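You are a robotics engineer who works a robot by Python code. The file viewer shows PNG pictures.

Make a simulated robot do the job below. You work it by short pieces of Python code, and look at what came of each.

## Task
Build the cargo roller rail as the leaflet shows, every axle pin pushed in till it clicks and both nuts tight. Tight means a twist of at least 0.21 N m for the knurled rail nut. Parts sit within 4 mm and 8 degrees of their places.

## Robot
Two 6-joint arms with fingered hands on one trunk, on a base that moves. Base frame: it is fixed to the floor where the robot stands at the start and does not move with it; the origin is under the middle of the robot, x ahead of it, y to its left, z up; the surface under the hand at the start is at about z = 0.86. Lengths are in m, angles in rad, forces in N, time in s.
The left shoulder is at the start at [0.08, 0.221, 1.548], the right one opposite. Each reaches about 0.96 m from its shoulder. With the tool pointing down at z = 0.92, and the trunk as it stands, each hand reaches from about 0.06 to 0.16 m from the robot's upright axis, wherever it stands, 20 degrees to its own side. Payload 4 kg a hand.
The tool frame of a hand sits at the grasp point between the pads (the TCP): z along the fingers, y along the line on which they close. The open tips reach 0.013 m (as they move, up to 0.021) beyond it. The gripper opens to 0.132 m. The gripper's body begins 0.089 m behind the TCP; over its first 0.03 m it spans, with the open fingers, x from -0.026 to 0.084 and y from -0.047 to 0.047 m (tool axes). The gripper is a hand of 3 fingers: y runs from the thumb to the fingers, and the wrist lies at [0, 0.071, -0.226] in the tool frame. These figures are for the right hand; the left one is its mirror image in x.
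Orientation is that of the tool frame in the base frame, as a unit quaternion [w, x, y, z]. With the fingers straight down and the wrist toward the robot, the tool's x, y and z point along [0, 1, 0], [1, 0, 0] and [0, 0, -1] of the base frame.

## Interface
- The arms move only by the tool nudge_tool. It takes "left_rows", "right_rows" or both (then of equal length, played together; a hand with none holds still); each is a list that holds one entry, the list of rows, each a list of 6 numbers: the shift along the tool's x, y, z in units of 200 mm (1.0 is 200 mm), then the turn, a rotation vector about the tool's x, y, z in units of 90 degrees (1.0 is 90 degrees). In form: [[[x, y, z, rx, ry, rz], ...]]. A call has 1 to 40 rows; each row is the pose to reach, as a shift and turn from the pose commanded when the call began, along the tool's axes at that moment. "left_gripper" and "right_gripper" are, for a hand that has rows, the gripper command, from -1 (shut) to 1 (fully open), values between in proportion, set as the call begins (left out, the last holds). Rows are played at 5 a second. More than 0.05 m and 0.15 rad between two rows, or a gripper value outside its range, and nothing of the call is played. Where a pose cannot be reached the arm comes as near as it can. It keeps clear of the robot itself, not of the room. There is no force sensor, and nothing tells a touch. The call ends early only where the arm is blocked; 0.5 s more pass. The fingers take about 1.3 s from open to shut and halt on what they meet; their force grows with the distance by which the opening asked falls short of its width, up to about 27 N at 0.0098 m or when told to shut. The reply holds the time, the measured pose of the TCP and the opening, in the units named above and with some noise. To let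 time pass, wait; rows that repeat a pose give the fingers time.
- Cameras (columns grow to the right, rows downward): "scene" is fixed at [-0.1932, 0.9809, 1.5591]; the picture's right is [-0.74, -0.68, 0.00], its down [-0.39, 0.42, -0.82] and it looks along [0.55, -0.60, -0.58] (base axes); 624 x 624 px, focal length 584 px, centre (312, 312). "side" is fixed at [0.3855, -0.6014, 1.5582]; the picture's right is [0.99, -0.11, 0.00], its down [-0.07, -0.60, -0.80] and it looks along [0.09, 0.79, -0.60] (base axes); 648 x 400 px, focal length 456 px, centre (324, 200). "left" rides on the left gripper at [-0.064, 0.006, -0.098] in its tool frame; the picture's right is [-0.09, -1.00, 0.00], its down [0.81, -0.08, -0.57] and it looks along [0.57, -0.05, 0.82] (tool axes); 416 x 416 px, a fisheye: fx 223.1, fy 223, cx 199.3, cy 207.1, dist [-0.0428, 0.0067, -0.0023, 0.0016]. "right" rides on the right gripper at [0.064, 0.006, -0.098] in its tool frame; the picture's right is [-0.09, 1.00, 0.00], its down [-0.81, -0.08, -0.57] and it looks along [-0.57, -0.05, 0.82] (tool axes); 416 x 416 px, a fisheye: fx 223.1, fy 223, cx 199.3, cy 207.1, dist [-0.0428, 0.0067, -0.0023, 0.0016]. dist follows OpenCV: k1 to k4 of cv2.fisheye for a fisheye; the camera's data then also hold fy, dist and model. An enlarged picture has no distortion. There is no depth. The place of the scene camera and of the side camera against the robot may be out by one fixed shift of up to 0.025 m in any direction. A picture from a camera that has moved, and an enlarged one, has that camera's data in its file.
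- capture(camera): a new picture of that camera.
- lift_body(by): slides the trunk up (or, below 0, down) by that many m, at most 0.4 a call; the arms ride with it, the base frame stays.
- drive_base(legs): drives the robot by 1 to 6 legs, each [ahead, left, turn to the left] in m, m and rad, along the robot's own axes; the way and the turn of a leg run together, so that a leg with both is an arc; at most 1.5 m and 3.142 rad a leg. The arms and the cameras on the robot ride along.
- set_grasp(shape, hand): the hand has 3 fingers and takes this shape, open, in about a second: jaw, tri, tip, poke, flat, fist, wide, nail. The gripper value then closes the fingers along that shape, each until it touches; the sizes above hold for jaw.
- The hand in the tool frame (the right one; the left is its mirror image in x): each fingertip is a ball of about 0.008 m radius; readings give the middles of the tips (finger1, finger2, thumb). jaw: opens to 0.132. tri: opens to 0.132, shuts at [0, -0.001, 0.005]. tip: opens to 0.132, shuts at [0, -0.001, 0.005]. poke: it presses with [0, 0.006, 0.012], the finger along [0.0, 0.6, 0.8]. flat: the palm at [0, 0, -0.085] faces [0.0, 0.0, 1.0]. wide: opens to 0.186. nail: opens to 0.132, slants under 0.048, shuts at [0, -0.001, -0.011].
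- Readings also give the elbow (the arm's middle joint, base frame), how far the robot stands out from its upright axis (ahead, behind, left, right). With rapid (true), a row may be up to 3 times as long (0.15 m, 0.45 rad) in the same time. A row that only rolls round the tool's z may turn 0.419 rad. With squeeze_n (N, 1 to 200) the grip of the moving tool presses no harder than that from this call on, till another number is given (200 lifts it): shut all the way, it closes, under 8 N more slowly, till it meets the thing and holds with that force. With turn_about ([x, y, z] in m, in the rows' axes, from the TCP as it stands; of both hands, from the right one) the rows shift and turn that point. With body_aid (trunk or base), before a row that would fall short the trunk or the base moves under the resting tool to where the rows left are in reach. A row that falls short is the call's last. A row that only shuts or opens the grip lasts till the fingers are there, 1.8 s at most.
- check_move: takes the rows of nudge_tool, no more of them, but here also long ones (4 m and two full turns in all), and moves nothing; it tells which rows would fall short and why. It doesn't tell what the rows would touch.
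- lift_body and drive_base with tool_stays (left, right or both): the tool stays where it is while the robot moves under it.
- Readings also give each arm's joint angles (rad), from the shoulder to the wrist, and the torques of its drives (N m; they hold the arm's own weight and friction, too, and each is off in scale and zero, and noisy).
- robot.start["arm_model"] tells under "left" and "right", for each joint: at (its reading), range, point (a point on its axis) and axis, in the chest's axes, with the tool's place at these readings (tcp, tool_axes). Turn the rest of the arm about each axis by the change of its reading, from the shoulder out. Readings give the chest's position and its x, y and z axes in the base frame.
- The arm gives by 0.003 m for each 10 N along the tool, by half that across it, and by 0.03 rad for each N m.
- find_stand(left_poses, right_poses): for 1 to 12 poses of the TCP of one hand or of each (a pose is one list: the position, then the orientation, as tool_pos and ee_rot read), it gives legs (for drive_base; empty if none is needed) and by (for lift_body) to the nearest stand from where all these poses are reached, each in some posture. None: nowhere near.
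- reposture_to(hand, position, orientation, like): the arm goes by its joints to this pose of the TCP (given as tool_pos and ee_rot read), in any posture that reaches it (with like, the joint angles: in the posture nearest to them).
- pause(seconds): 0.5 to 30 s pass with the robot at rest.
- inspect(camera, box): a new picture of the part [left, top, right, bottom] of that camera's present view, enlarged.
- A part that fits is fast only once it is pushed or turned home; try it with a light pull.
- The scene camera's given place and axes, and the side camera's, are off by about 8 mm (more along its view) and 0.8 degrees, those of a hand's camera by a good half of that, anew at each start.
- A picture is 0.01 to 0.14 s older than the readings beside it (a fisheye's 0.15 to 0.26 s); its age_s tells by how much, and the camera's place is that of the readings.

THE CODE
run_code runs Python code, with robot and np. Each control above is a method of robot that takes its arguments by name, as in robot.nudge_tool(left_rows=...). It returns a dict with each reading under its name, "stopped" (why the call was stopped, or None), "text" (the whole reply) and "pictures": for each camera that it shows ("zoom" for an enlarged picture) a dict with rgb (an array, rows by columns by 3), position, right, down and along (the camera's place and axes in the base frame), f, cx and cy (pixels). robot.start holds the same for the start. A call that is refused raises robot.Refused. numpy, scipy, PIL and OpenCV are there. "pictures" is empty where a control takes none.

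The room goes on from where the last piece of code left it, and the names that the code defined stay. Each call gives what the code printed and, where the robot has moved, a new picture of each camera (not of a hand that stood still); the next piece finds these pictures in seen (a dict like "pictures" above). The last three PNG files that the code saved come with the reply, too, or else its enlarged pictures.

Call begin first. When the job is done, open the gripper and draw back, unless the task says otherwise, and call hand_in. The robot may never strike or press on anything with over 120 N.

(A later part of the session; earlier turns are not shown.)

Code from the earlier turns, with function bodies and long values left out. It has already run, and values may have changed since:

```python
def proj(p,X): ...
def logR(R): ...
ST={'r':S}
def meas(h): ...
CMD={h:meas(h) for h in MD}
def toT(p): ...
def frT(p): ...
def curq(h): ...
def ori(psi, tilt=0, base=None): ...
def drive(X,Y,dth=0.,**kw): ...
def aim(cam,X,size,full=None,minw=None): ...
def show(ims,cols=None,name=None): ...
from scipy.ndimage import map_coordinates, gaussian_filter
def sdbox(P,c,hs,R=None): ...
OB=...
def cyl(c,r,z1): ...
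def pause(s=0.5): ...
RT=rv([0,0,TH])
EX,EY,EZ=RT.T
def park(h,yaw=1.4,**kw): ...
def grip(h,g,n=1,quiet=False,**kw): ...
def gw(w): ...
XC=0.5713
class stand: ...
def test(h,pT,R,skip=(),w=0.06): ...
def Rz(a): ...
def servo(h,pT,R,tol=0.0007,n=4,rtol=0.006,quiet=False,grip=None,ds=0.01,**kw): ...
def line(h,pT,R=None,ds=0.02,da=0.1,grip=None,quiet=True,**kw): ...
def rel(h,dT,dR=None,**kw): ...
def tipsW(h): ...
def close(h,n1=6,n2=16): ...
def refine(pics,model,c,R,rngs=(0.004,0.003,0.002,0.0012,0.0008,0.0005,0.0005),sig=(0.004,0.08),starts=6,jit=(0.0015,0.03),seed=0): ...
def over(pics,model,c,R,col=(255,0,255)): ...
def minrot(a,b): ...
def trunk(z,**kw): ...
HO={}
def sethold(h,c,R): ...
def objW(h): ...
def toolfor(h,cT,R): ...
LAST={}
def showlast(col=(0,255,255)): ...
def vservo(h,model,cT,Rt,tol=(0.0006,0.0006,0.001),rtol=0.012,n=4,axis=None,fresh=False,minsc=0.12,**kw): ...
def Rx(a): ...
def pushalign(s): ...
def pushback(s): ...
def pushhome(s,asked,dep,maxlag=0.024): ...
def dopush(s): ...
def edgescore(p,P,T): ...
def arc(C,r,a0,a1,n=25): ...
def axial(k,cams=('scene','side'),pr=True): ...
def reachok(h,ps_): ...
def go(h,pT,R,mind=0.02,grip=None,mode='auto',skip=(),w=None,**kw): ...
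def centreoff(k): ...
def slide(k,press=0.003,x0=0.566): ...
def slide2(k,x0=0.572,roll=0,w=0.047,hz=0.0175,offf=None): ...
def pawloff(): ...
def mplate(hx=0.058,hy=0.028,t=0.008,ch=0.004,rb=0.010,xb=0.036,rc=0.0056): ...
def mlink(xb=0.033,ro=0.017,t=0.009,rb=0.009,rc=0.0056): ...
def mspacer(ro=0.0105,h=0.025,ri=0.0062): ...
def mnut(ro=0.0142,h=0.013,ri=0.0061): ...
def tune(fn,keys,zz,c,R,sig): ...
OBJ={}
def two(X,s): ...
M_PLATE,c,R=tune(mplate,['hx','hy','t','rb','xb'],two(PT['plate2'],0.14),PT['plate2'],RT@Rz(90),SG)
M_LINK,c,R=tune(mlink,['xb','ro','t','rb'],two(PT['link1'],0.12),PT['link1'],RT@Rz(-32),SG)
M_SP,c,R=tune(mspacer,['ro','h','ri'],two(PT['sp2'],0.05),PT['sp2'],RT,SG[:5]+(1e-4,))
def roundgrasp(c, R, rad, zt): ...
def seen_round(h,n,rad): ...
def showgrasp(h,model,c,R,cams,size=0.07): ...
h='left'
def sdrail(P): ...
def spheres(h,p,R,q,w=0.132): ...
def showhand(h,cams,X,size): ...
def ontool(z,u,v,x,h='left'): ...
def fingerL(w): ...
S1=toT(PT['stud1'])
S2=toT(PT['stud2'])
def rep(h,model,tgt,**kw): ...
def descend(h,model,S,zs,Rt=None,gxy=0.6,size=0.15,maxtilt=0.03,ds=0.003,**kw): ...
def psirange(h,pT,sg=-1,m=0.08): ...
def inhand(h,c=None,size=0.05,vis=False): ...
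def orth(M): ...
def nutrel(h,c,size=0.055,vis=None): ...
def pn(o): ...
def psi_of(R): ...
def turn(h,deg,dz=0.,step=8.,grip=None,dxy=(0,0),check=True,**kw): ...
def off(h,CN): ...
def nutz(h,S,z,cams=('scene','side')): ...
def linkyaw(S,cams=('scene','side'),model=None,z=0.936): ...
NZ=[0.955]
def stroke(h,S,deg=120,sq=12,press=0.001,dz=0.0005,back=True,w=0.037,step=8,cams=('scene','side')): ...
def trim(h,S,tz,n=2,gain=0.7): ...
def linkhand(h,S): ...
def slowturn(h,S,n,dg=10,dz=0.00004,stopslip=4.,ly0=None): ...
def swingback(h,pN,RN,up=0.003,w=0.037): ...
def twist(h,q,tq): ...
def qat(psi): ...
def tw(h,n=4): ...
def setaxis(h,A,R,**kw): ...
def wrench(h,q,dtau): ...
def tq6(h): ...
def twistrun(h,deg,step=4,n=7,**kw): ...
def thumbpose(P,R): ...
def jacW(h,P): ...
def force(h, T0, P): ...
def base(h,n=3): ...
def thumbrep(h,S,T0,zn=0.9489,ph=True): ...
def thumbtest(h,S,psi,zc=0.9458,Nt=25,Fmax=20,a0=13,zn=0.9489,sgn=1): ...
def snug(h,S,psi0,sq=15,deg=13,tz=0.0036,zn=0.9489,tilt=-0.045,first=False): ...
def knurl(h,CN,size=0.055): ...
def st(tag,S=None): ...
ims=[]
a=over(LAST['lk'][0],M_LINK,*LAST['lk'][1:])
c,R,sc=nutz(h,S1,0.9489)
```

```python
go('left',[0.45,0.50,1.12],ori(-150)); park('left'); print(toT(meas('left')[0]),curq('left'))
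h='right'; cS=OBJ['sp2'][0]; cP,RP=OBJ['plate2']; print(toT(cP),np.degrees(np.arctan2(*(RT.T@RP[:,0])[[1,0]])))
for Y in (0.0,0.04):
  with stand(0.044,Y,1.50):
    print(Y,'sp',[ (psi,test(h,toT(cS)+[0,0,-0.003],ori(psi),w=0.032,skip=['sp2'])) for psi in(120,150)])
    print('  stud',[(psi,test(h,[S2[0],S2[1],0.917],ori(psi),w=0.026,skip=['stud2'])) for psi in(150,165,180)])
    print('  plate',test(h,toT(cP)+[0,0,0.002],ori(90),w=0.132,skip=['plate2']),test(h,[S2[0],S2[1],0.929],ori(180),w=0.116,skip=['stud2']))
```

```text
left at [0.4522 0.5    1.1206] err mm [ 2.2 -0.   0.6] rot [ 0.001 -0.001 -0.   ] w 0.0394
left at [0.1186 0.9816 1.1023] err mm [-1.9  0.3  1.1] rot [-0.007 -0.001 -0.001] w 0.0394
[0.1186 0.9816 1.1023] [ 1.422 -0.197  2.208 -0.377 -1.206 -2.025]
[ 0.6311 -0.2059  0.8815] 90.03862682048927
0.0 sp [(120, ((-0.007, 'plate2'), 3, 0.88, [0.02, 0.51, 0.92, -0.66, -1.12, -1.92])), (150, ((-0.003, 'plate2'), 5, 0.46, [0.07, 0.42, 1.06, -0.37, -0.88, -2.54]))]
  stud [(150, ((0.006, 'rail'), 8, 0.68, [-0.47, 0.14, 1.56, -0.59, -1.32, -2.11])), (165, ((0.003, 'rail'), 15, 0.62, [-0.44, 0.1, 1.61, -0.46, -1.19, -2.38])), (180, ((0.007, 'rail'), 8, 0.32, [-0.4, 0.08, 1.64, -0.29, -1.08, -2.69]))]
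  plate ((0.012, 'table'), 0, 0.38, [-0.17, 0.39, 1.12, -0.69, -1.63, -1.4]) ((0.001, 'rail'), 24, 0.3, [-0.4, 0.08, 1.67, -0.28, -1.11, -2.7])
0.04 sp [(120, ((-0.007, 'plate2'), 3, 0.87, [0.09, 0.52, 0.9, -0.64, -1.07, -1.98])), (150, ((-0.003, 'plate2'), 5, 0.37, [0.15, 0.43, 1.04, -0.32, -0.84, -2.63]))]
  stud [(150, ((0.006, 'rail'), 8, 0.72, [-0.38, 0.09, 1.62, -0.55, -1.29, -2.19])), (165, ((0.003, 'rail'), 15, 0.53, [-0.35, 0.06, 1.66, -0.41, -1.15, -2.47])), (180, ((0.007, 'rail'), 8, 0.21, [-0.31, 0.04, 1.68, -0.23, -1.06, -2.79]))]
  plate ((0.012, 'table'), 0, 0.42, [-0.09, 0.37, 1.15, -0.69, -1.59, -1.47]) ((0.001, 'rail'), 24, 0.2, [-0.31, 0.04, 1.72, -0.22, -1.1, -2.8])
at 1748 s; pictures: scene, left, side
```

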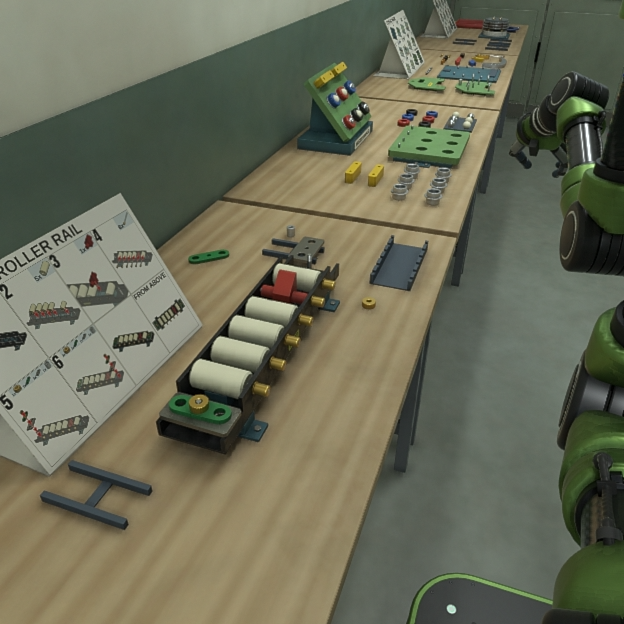

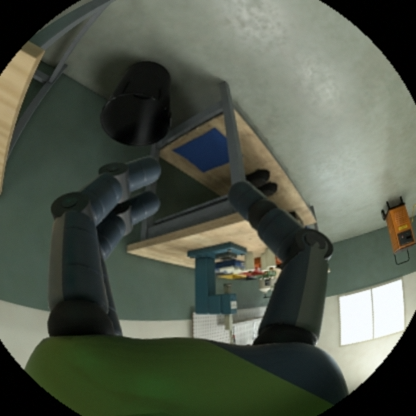

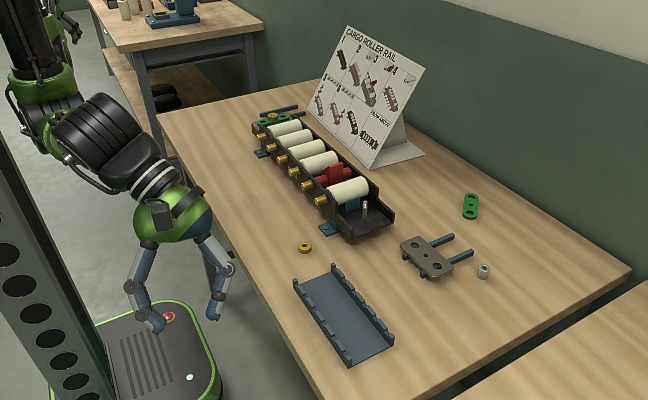

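```python
OB['plate2']=lambda P:sdbox(P,[0.6311,-0.2059,0.8775],[0.029,0.059,0.004]); OB['rest2']=lambda P:sdbox(P,[0.66,-0.206,0.866],[0.068,0.042,0.008])
drive(0.044,0.02); trunk(1.51)
RS=ori(155); gS,wS=roundgrasp(cS,RS,0.01075,0.877); print(gS,wS,test(h,gS,RS,w=0.03,skip=['sp2']))
go(h,[0.55,-0.30,1.08],ori(150),grip=gw(0.034)); go(h,gS+[0,0,0.12],RS); go(h,gS+[0,0,0.035],RS,skip=['sp2'],mind=0.012)
servo(h,gS+[0,0,0.025],RS,n=3); d=seen_round(h,'sp2',[0.01055,0.0062])
showgrasp(h,M_SP,cS,RT,('scene','side','right'),size=0.09)
```

```text
base [0.0433 0.0184 0.0057] None
chest [0.0352, 0.0376, 1.5145] None
[ 0.7102 -0.296   0.8815] 0.017357029534223904 ((0.009, 'table'), 0, 0.31, [0.13, 0.44, 0.99, -0.29, -0.78, -2.69])
right at [ 0.5496 -0.3007  1.0786] err mm [-0.4 -0.7 -1.4] rot [-0.002 -0.001 -0.001] w 0.0336
right at [ 0.7086 -0.295   1.0028] err mm [-1.6  1.   1.3] rot [-0.002 -0.001 -0.   ] w 0.0336
right at [ 0.712  -0.2953  0.9184] err mm [1.8 0.8 1.9] rot [-0.003 -0.003 -0.   ] w 0.0336
servo 3 at [ 0.7102 -0.2966  0.9058] err [ 0.  -0.5 -0.7] rot [ 6.  2. -0.] cmd-tgt [-0.8  0.1 -0.4]
 seen sp2 [ 0.1 -0.2  0. ] 0.87
at 1769 s; pictures: scene, right, left, side, v0150.png
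```

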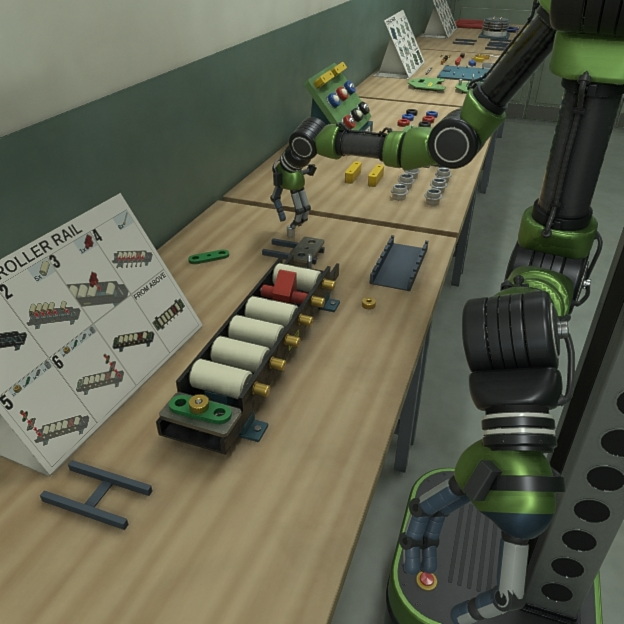

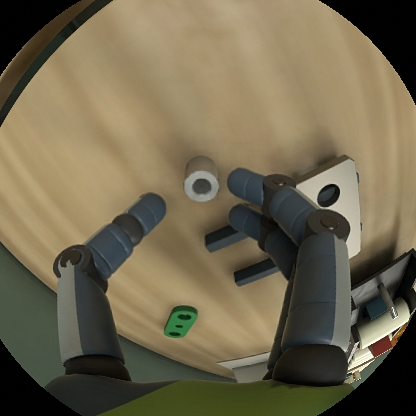

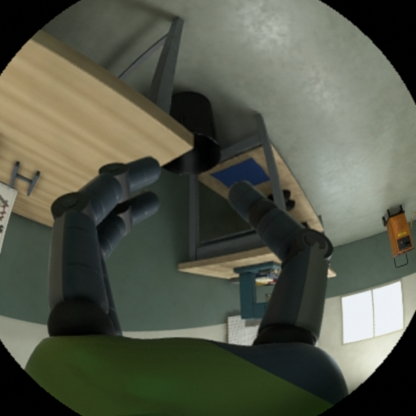

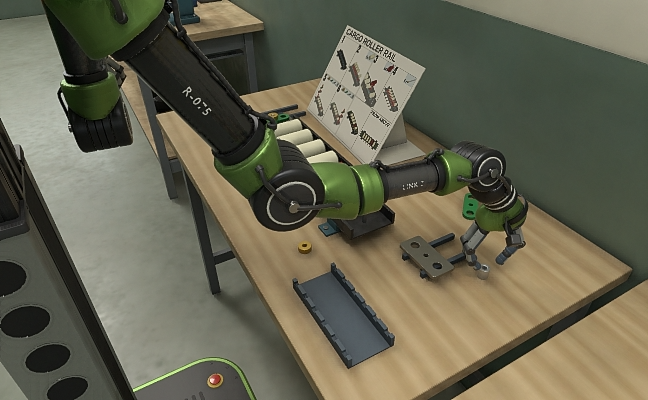

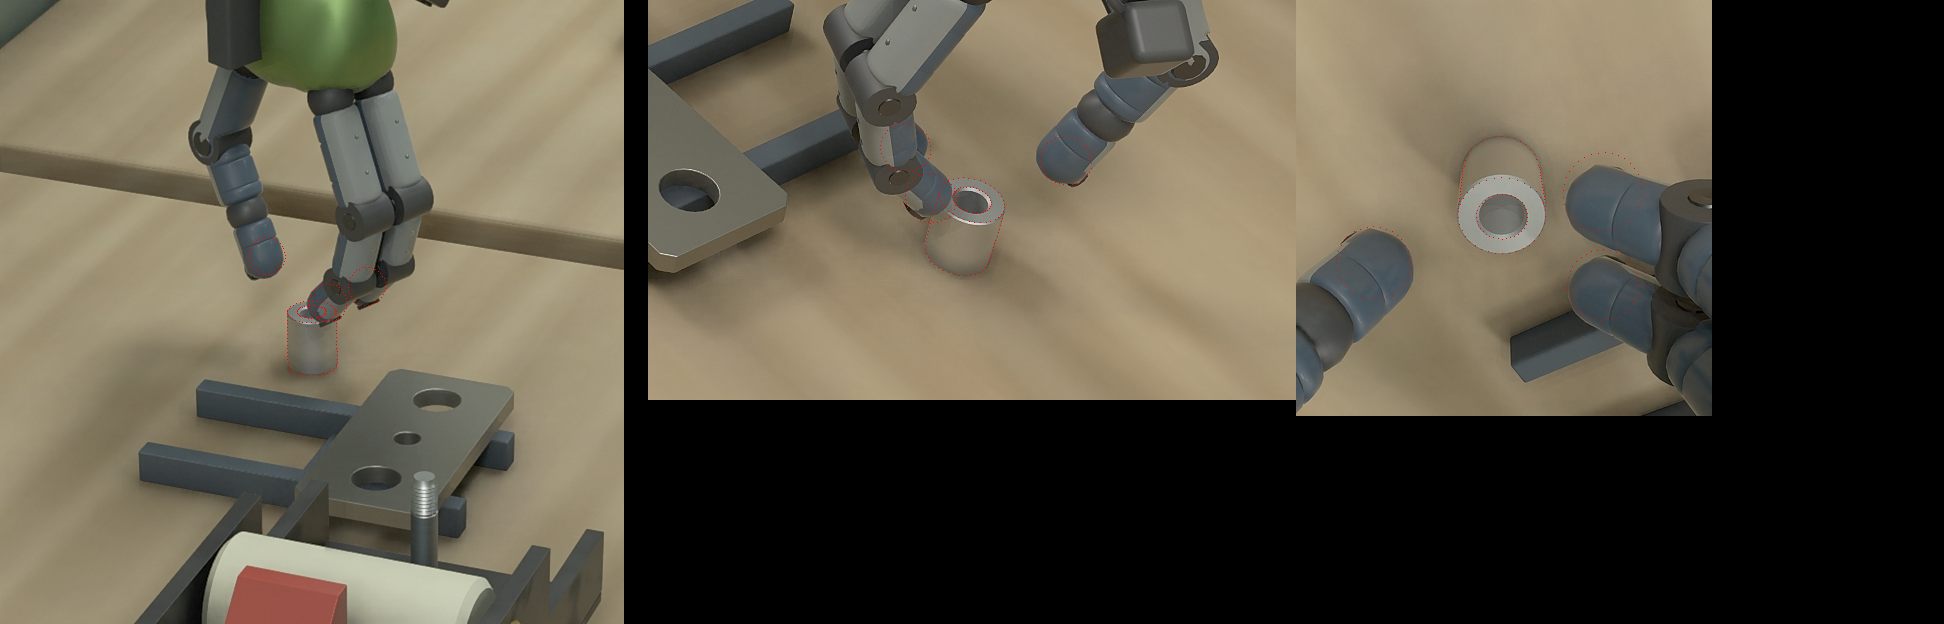

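```python
grip(h,gw(0.029),2); rel(h,[0,0,-0.021],ds=0.005); servo(h,gS,RS,n=3)
close(h,6,12); pause(); sethold(h,cS,RT); OB.pop('sp2')
rel(h,[0,0,0.03],ds=0.008); c,R=rep(h,M_SP,toT(cS),size=0.08); print(HO[h][0]*1000)
assert LAST['sc'].max()>0.3 and c[2]>0.908
go(h,[0.68,-0.26,1.02],ori(155),mind=0.015)
Rn=objW(h)[1]; Rt=Rz(15)@minrot(Rn[:,2],EZ)@Rn
pT,Rh=toolfor(h,[S2[0],S2[1],1.02],Rt); go(h,pT,Rh); pT,Rh=toolfor(h,[S2[0],S2[1],0.995],Rt); go(h,pT,Rh,mind=0.012)
c,R=rep(h,M_SP,S2,size=0.07)
ok=vservo(h,M_SP,[S2[0],S2[1],0.9495+0.0255+0.004],RT,tol=(0.0006,0.0006,0.0015),rtol=0.015,axis=2,size=0.07)
print(ok); showlast()
```

```text
w 0.0286 [[0.0121, 0.0217, 0.0055], [-0.0117, 0.0213, 0.0041], [-0.0001, -0.0212, 0.0042]]
servo 1 at [ 0.7097 -0.2957  0.8814] err [-0.5  0.3 -0.1] rot [-4.  0. -0.] cmd-tgt [-0.4  0.4  0.7]
w 0.0149 [[0.0117, 0.0155, 0.0053], [-0.0118, 0.0131, 0.0049], [-0.0001, -0.0166, 0.0039]]
w 0.0143 [[0.0117, 0.0155, 0.0053], [-0.0128, 0.0126, 0.005], [0.0006, -0.015, 0.0026]]
obj [ -1.   -1.1 914.2] tilt [-23.  -5.] yaw -0.0 shift [ 0.  -0.5  1.6] [0.28 0.48] tcp-cmd [-1.1 -0.6 -3.2]
[ 0.583   1.7782 -5.2106]
right at [ 0.6811 -0.2597  1.0168] err mm [ 1.1  0.3 -3.2] rot [ 0.001 -0.002 -0.003] w 0.0145
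right at [ 0.5751 -0.059   1.0148] err mm [2.1 1.7 0.1] rot [ 0.002 -0.001 -0.005] w 0.0148
right at [ 0.5745 -0.0606  0.991 ] err mm [1.5 0.1 1.3] rot [ 0.002 -0.001 -0.005] w 0.0148
obj [  1.5  -0.1 993.7] tilt [-11.  12.] yaw 14.5 shift [-0.1 -0.7 -2. ] [0.45 0.55] tcp-cmd [1.6 0.6 0.8]
  1 err [ 1.  -0.1  0.1] rot [-12.   3.   0.] shift [-0.5 -0.9  1.4] [0.48 0.54]
  2 err [-0.7  0.3 -0.1] rot [-2. -4.  0.] shift [ 0.3  1.4 -1.1] [0.47 0.54]
  3 err [-0.2 -0.1 -0.7] rot [4. 2. 0.] shift [-0.1  0.5  0.1] [0.47 0.56]
True
at 1787 s; pictures: scene, right, side, v0151.png
```

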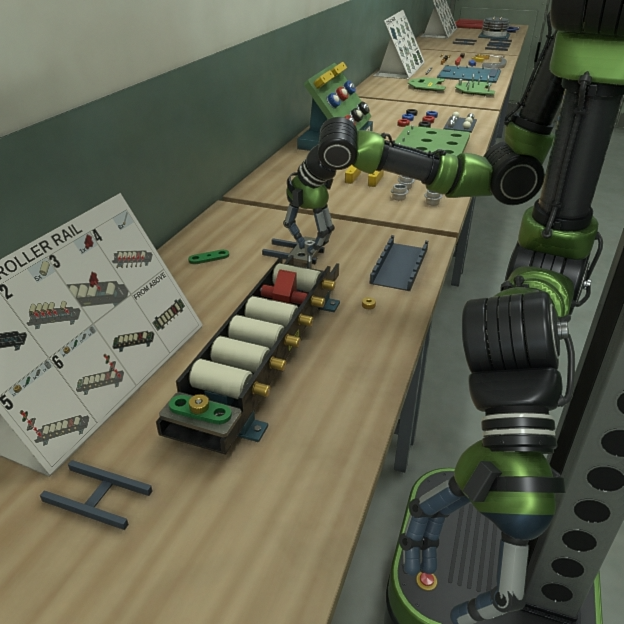

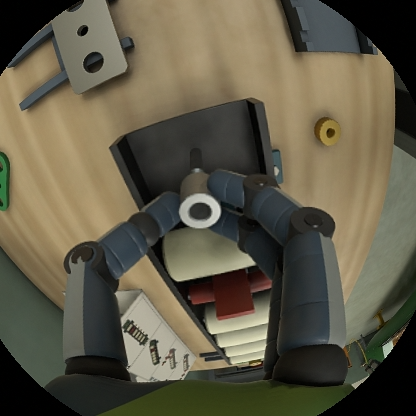

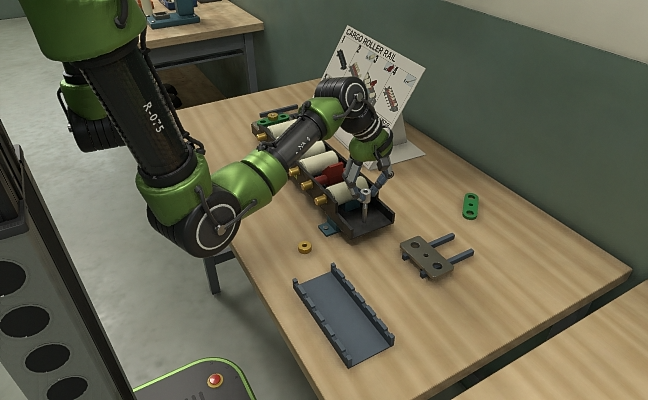

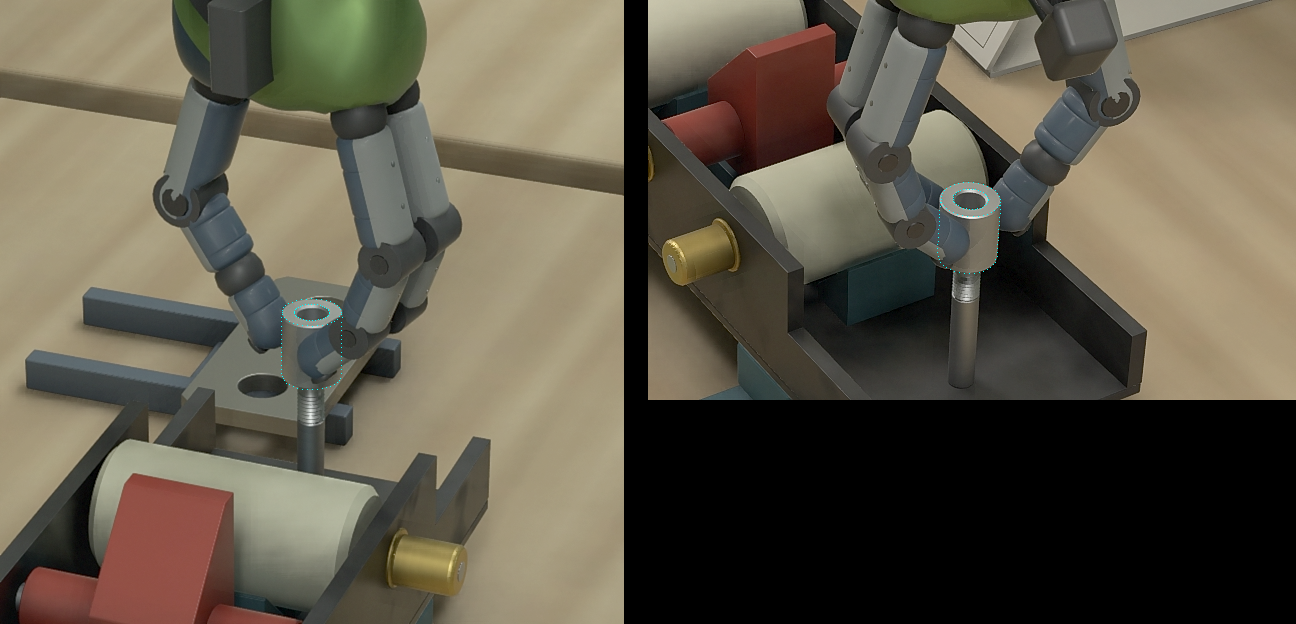

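```python
ok=descend(h,M_SP,S2,[0.969,0.953,0.935],size=0.07,ds=0.004,maxtilt=0.04); showlast()
if ok:
    rel(h,[0,0,0.9207-LAST['c'][2]],ds=0.003); c,R=rep(h,M_SP,S2,size=0.07,cams=('side','right'))
    grip(h,gw(0.025),2); pause()
    rel(h,[0,0,0.05],ds=0.008); rel(h,[0,0,0.06]); pause()
    zz=two(frT([S2[0],S2[1],0.92]),0.08); c,R,sc=refine(zz[1:],M_SP,frT([S2[0],S2[1],0.92]),RT,sig=(0.0005,0.0005,0.003,0.01,0.01,0.01)); print(toT(c),sc); show(over(zz,M_SP,c,R))
```

```text
obj [ -0.4   0.3 968.5] tilt [-1.  3.] yaw 14.7 shift [0.3 0.2 0.6] [0.46 0.53] tcp-cmd [ 1.3 -0.2 -1.4]
obj [ -0.3  -0.7 953.8] tilt [-11. -22.] yaw 14.7 shift [-0.6 -1.4  0.5] [0.45 0.56] tcp-cmd [ 1.7  0.4 -1.1]
obj [ -0.4  -0.1 934.8] tilt [-18. -25.] yaw 14.7 shift [ 0.3  0.7 -1. ] [0.31 0.48] tcp-cmd [ 1.1 -0.1 -0.3]
obj [ -0.2   0.1 920.8] tilt [ -6. -31.] yaw 14.7 shift [1.2 0.1 0.6] [0.44 0.34] tcp-cmd [ 0.1  0.1 -0.7]
w 0.0254 [[0.0121, 0.0202, 0.0046], [-0.0114, 0.0198, 0.0049], [0.0001, -0.0209, 0.004]]
[ 0.5712 -0.0609  0.9193] [0.42]
at 1799 s; pictures: scene, right, side, v0152.png, v0153.png
```

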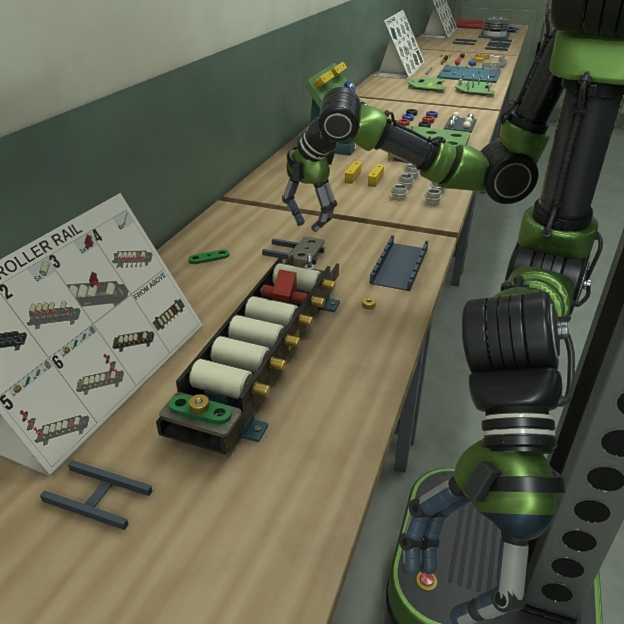

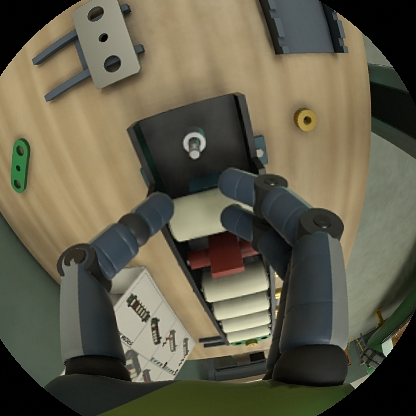

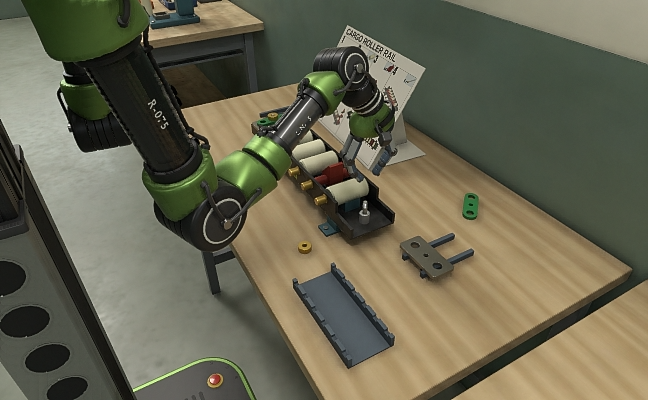

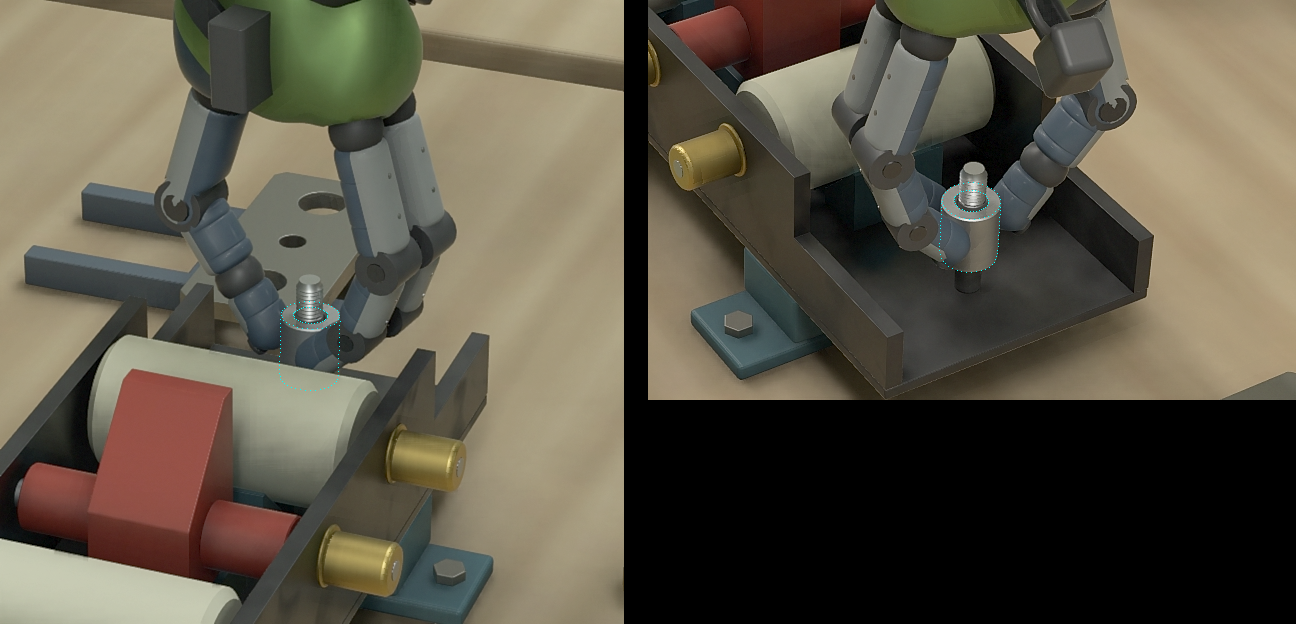

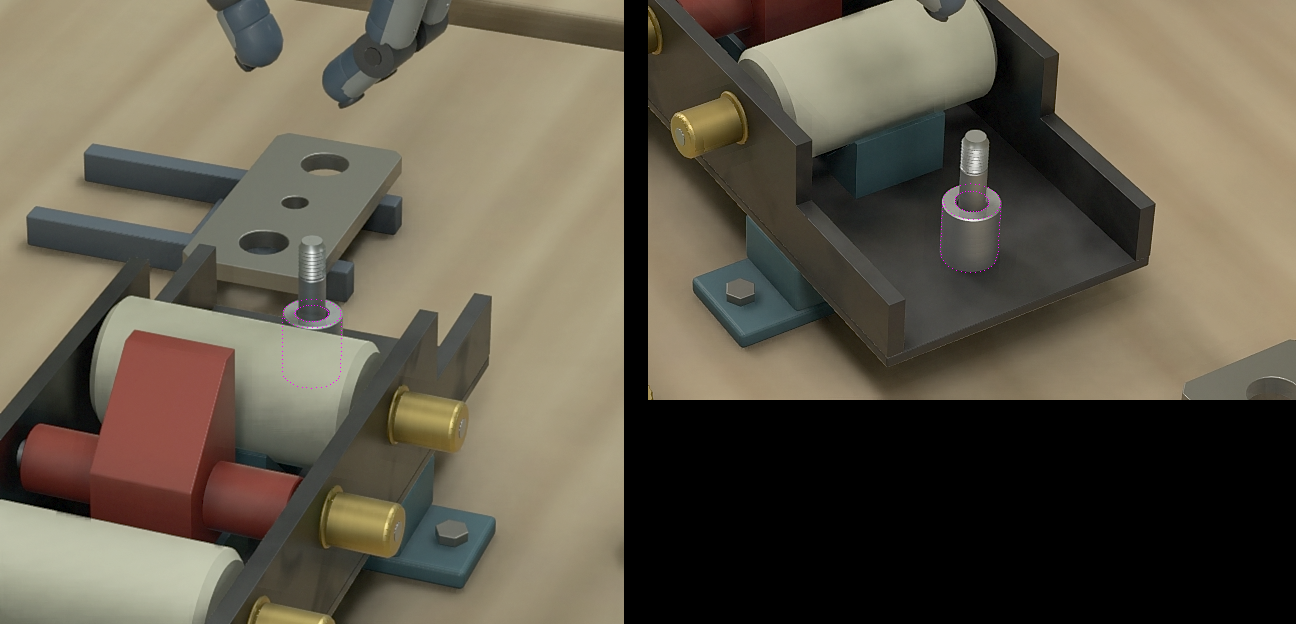

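```python
cP,RP=OBJ['plate2']; zz=two(cP,0.15); c,R,sc=refine(zz,M_PLATE,cP,RP); print(RT.T@(c-cP)*1000,sc); cP,RP=c,R
gP=toT(cP)+[0,0,-0.00375+0.0045+0.0005]
go(h,[0.60,-0.17,1.04],ori(120),grip=1); go(h,gP+[0,0,0.10],ori(90))
go(h,gP+[0,0,0.025],ori(90),skip=['plate2'],mind=0.012)
servo(h,gP+[0,0,0.02],ori(90),n=3)
zz=[aim(h,cP,0.17)]; c,R,sc=refine(zz,M_PLATE,cP,RP,sig=(0.003,0.003,0.003,0.01,0.01,0.01)); print('hand cam sees plate off',RT.T@(c-cP)*1000,sc)
showgrasp(h,M_PLATE,cP,RP,('scene','side',h),size=0.17)
```

```text
[ 0.0391 -0.0298 -0.0782] [0.72 0.81]
right at [ 0.5996 -0.1694  1.0396] err mm [-0.4  0.6 -0.4] rot [-0.002 -0.    -0.003] w 0.1317
right at [ 0.6335 -0.2078  0.9806] err mm [ 2.3 -1.9 -2.1] rot [ 0.    -0.    -0.006] w 0.1317
right at [ 0.6304 -0.2093  0.9058] err mm [-0.7 -3.4 -1.9] rot [ 0.    -0.    -0.004] w 0.1317
servo 1 at [ 0.6306 -0.2057  0.9032] err [-0.6  0.2  0.5] rot [ 0.  0. -4.] cmd-tgt [0.1 3.3 2.2]
hand cam sees plate off [-0.1158 -0.2918  0.4409] [0.56]
at 1806 s; pictures: scene, right, side, v0154.png
```

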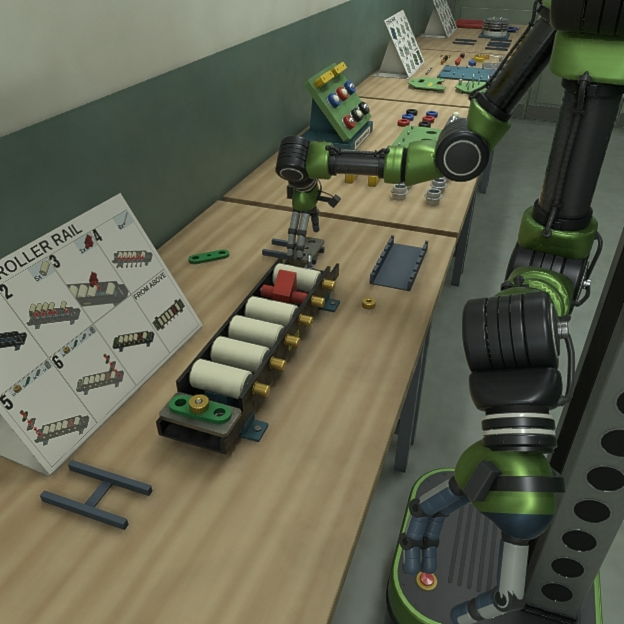

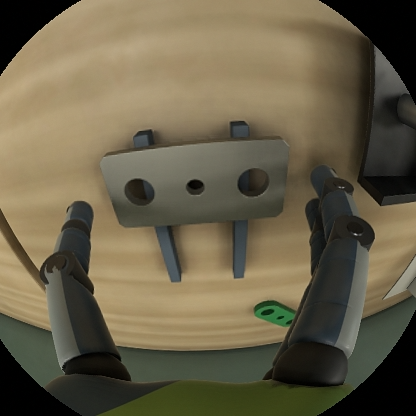

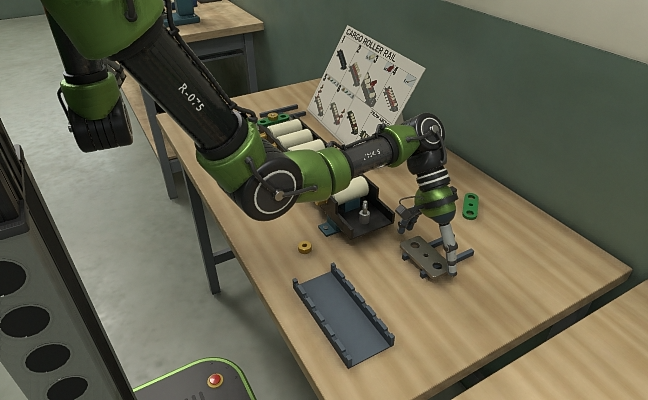

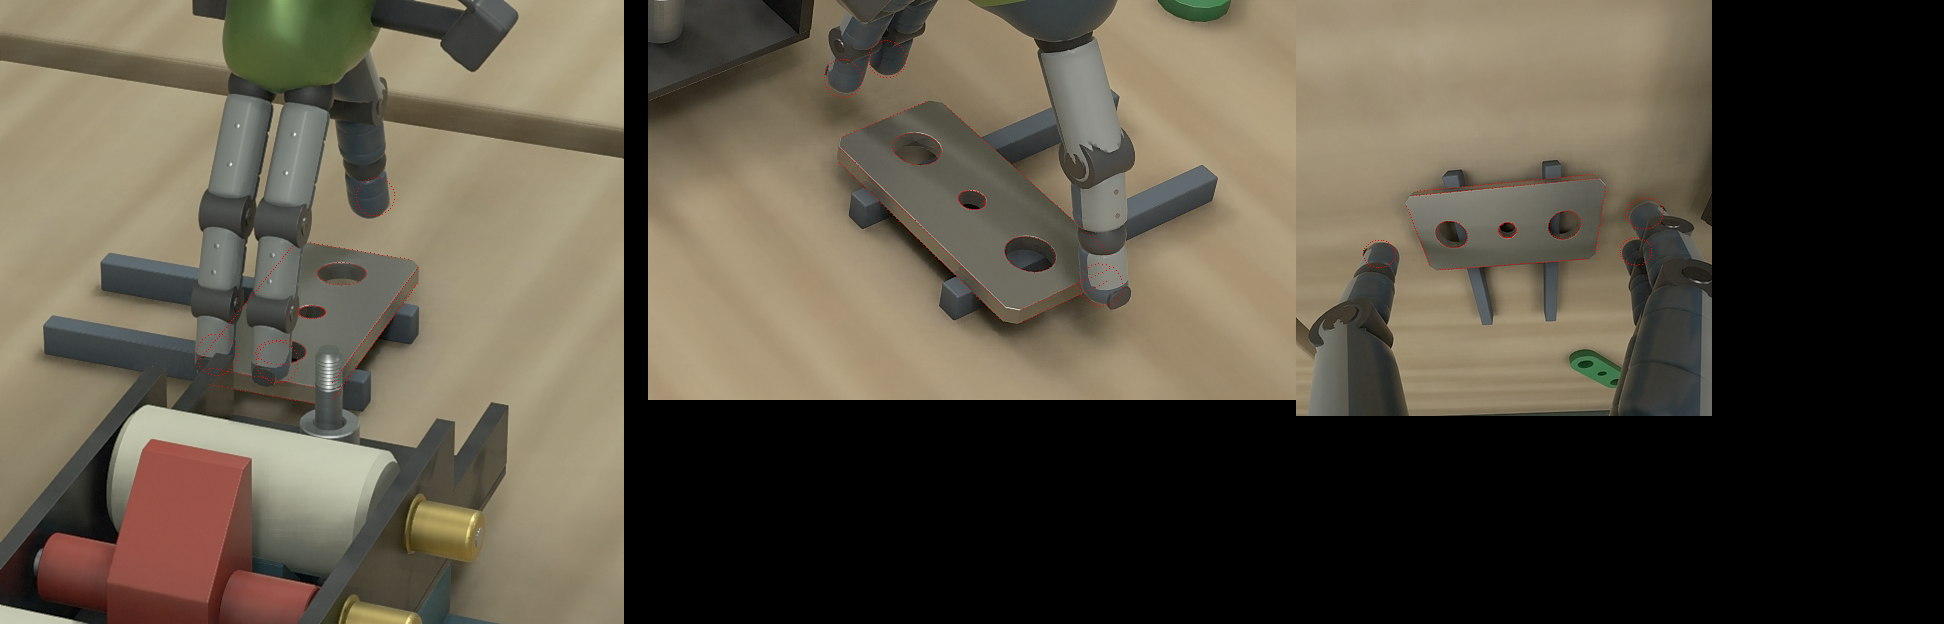

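```python
rel(h,[0,0,-0.019],ds=0.005); servo(h,gP,ori(90),tol=0.0008,n=3); print(tipsW(h)[:,2])
close(h,6,16); pause(); sethold(h,cP,RP); OB.pop('plate2')
rel(h,[0,0,0.02],ds=0.005); c,R=rep(h,M_PLATE,toT(cP),size=0.16); print(HO[h][0]*1000)
assert LAST['sc'].max()>0.4 and c[2]>0.898 and np.linalg.norm(R[:2,2])<0.03
go(h,[0.61,-0.20,1.0],ori(90),mind=0.012); go(h,[0.58,-0.13,1.01],ori(150))
Rt=Rz(180)@RT
pT,Rh=toolfor(h,[S2[0],S2[1],0.985],Rt); print(psi_of(Rh)); go(h,pT,Rh,mind=0.012)
c,R=rep(h,M_PLATE,S2,size=0.16)
ok=vservo(h,M_PLATE,[S2[0],S2[1],0.9495+0.0075+0.003],Rt,tol=(0.0006,0.0006,0.0012),rtol=0.008,size=0.15)
print(ok); showlast()
```

```text
servo 3 at [ 0.6302 -0.2045  0.8837] err [-0.9  1.5  1. ] rot [ 0.  2. -1.] cmd-tgt [-1.8  1.   0.5]
[0.879  0.8782 0.8797]
w 0.1137 [[0.012, 0.0643, 0.0044], [-0.0118, 0.0649, 0.0056], [-0.0003, -0.0652, 0.004]]
w 0.1103 [[0.0125, 0.0636, 0.004], [-0.0115, 0.063, 0.0051], [0.0006, -0.0643, 0.0046]]
obj [  0.4  -0.  900.6] tilt [-0. 10.] yaw 90.0 shift [-1.7  3.   0.6] [0.4 0.6] tcp-cmd [ 3.1 -2.6 -1.2]
[0.8352 1.5109 1.433 ]
right at [ 0.612  -0.2021  0.9994] err mm [ 2.  -2.1 -0.6] rot [-0.     0.    -0.001] w 0.1105
right at [ 0.5808 -0.1306  1.0105] err mm [ 0.8 -0.6  0.5] rot [ 0.006 -0.004  0.002] w 0.1105
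179.88241219722144
right at [ 0.5737 -0.0606  0.9847] err mm [ 0.9 -0.5 -1.7] rot [-0.004  0.    -0.002] w 0.1105
obj [  2.8   1.9 983.5] tilt [3. 8.] yaw -180.0 shift [ 1.6  2.9 -0.1] [0.61 0.66] tcp-cmd [ 1.1 -1.  -1.4]
  1 err [-0.1 -1.4 -0.7] rot [ 4. -1. -0.] shift [ 0.1 -0.4  0.4] [0.56 0.67]
  2 err [-0.4  0.4  0.3] rot [ 4. -1. -0.] shift [-1.3 -0.8 -0.4] [0.57 0.66]
True
at 1824 s; pictures: scene, right, side, v0155.png
```

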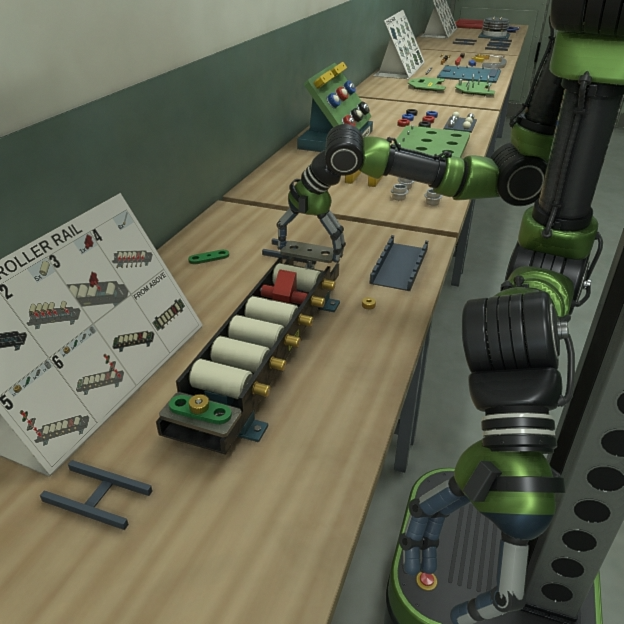

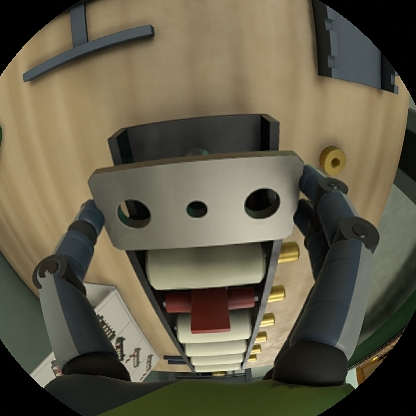

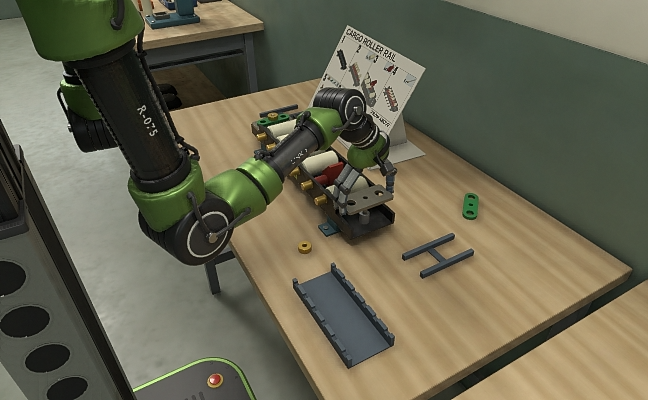

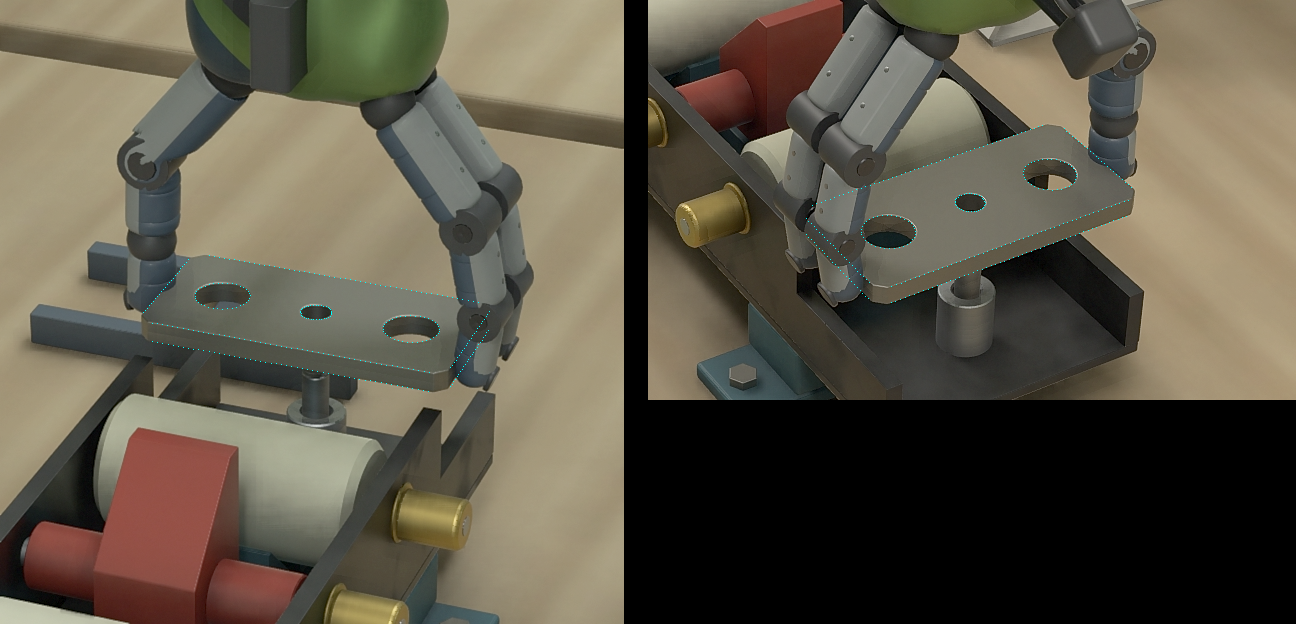

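```python
ok=descend(h,M_PLATE,S2,[0.9535,0.9465,0.936,0.9272]); showlast()
if ok:
    grip(h,1,3); pause()
    rel(h,[0,0,0.03],ds=0.006); rel(h,[0,0,0.09]); pause()
    c0=frT([S2[0],S2[1],0.927]); zz=two(c0,0.15); c,R,sc=refine(zz,M_PLATE,c0,RT); print(toT(c),RT.T@logR(R@RT.T),sc); show(over(zz,M_PLATE,c,R)); OBJ['plate2']=(c,R)
    OB['plate2']=lambda P:sdbox(P,[XC,-0.0609,0.9232],[0.058,0.028,0.004])
```

```text
obj [  0.1   0.7 953.9] tilt [-1.  0.] yaw 180.0 shift [-0.1  0.7  0.2] [0.57 0.68] tcp-cmd [ 2.2 -0.9 -1.5]
obj [ -0.2  -0.2 947.6] tilt [-2. -2.] yaw 180.0 shift [ 1.1 -0.3 -0.6] [0.55 0.64] tcp-cmd [ 0.9 -1.1  0.2]
obj [ -0.2   0.2 936.1] tilt [ 0. -5.] yaw -179.9 shift [-0.1  0.8  0.2] [0.36 0.65] tcp-cmd [ 0.8 -1.6  0.1]
obj [  0.1   0.5 927.3] tilt [-0. -1.] yaw 180.0 shift [-0.3 -1.7  0.1] [0.33 0.67] tcp-cmd [1.3 0.5 0.1]
w 0.1306 [[0.0118, 0.074, 0.0053], [-0.0118, 0.0741, 0.0053], [0.0003, -0.0743, 0.0041]]
[ 0.5715 -0.0605  0.9273] [0.0005 0.0005 0.0002] [0.45 0.88]
at 1836 s; pictures: scene, right, side, v0156.png, v0157.png
```

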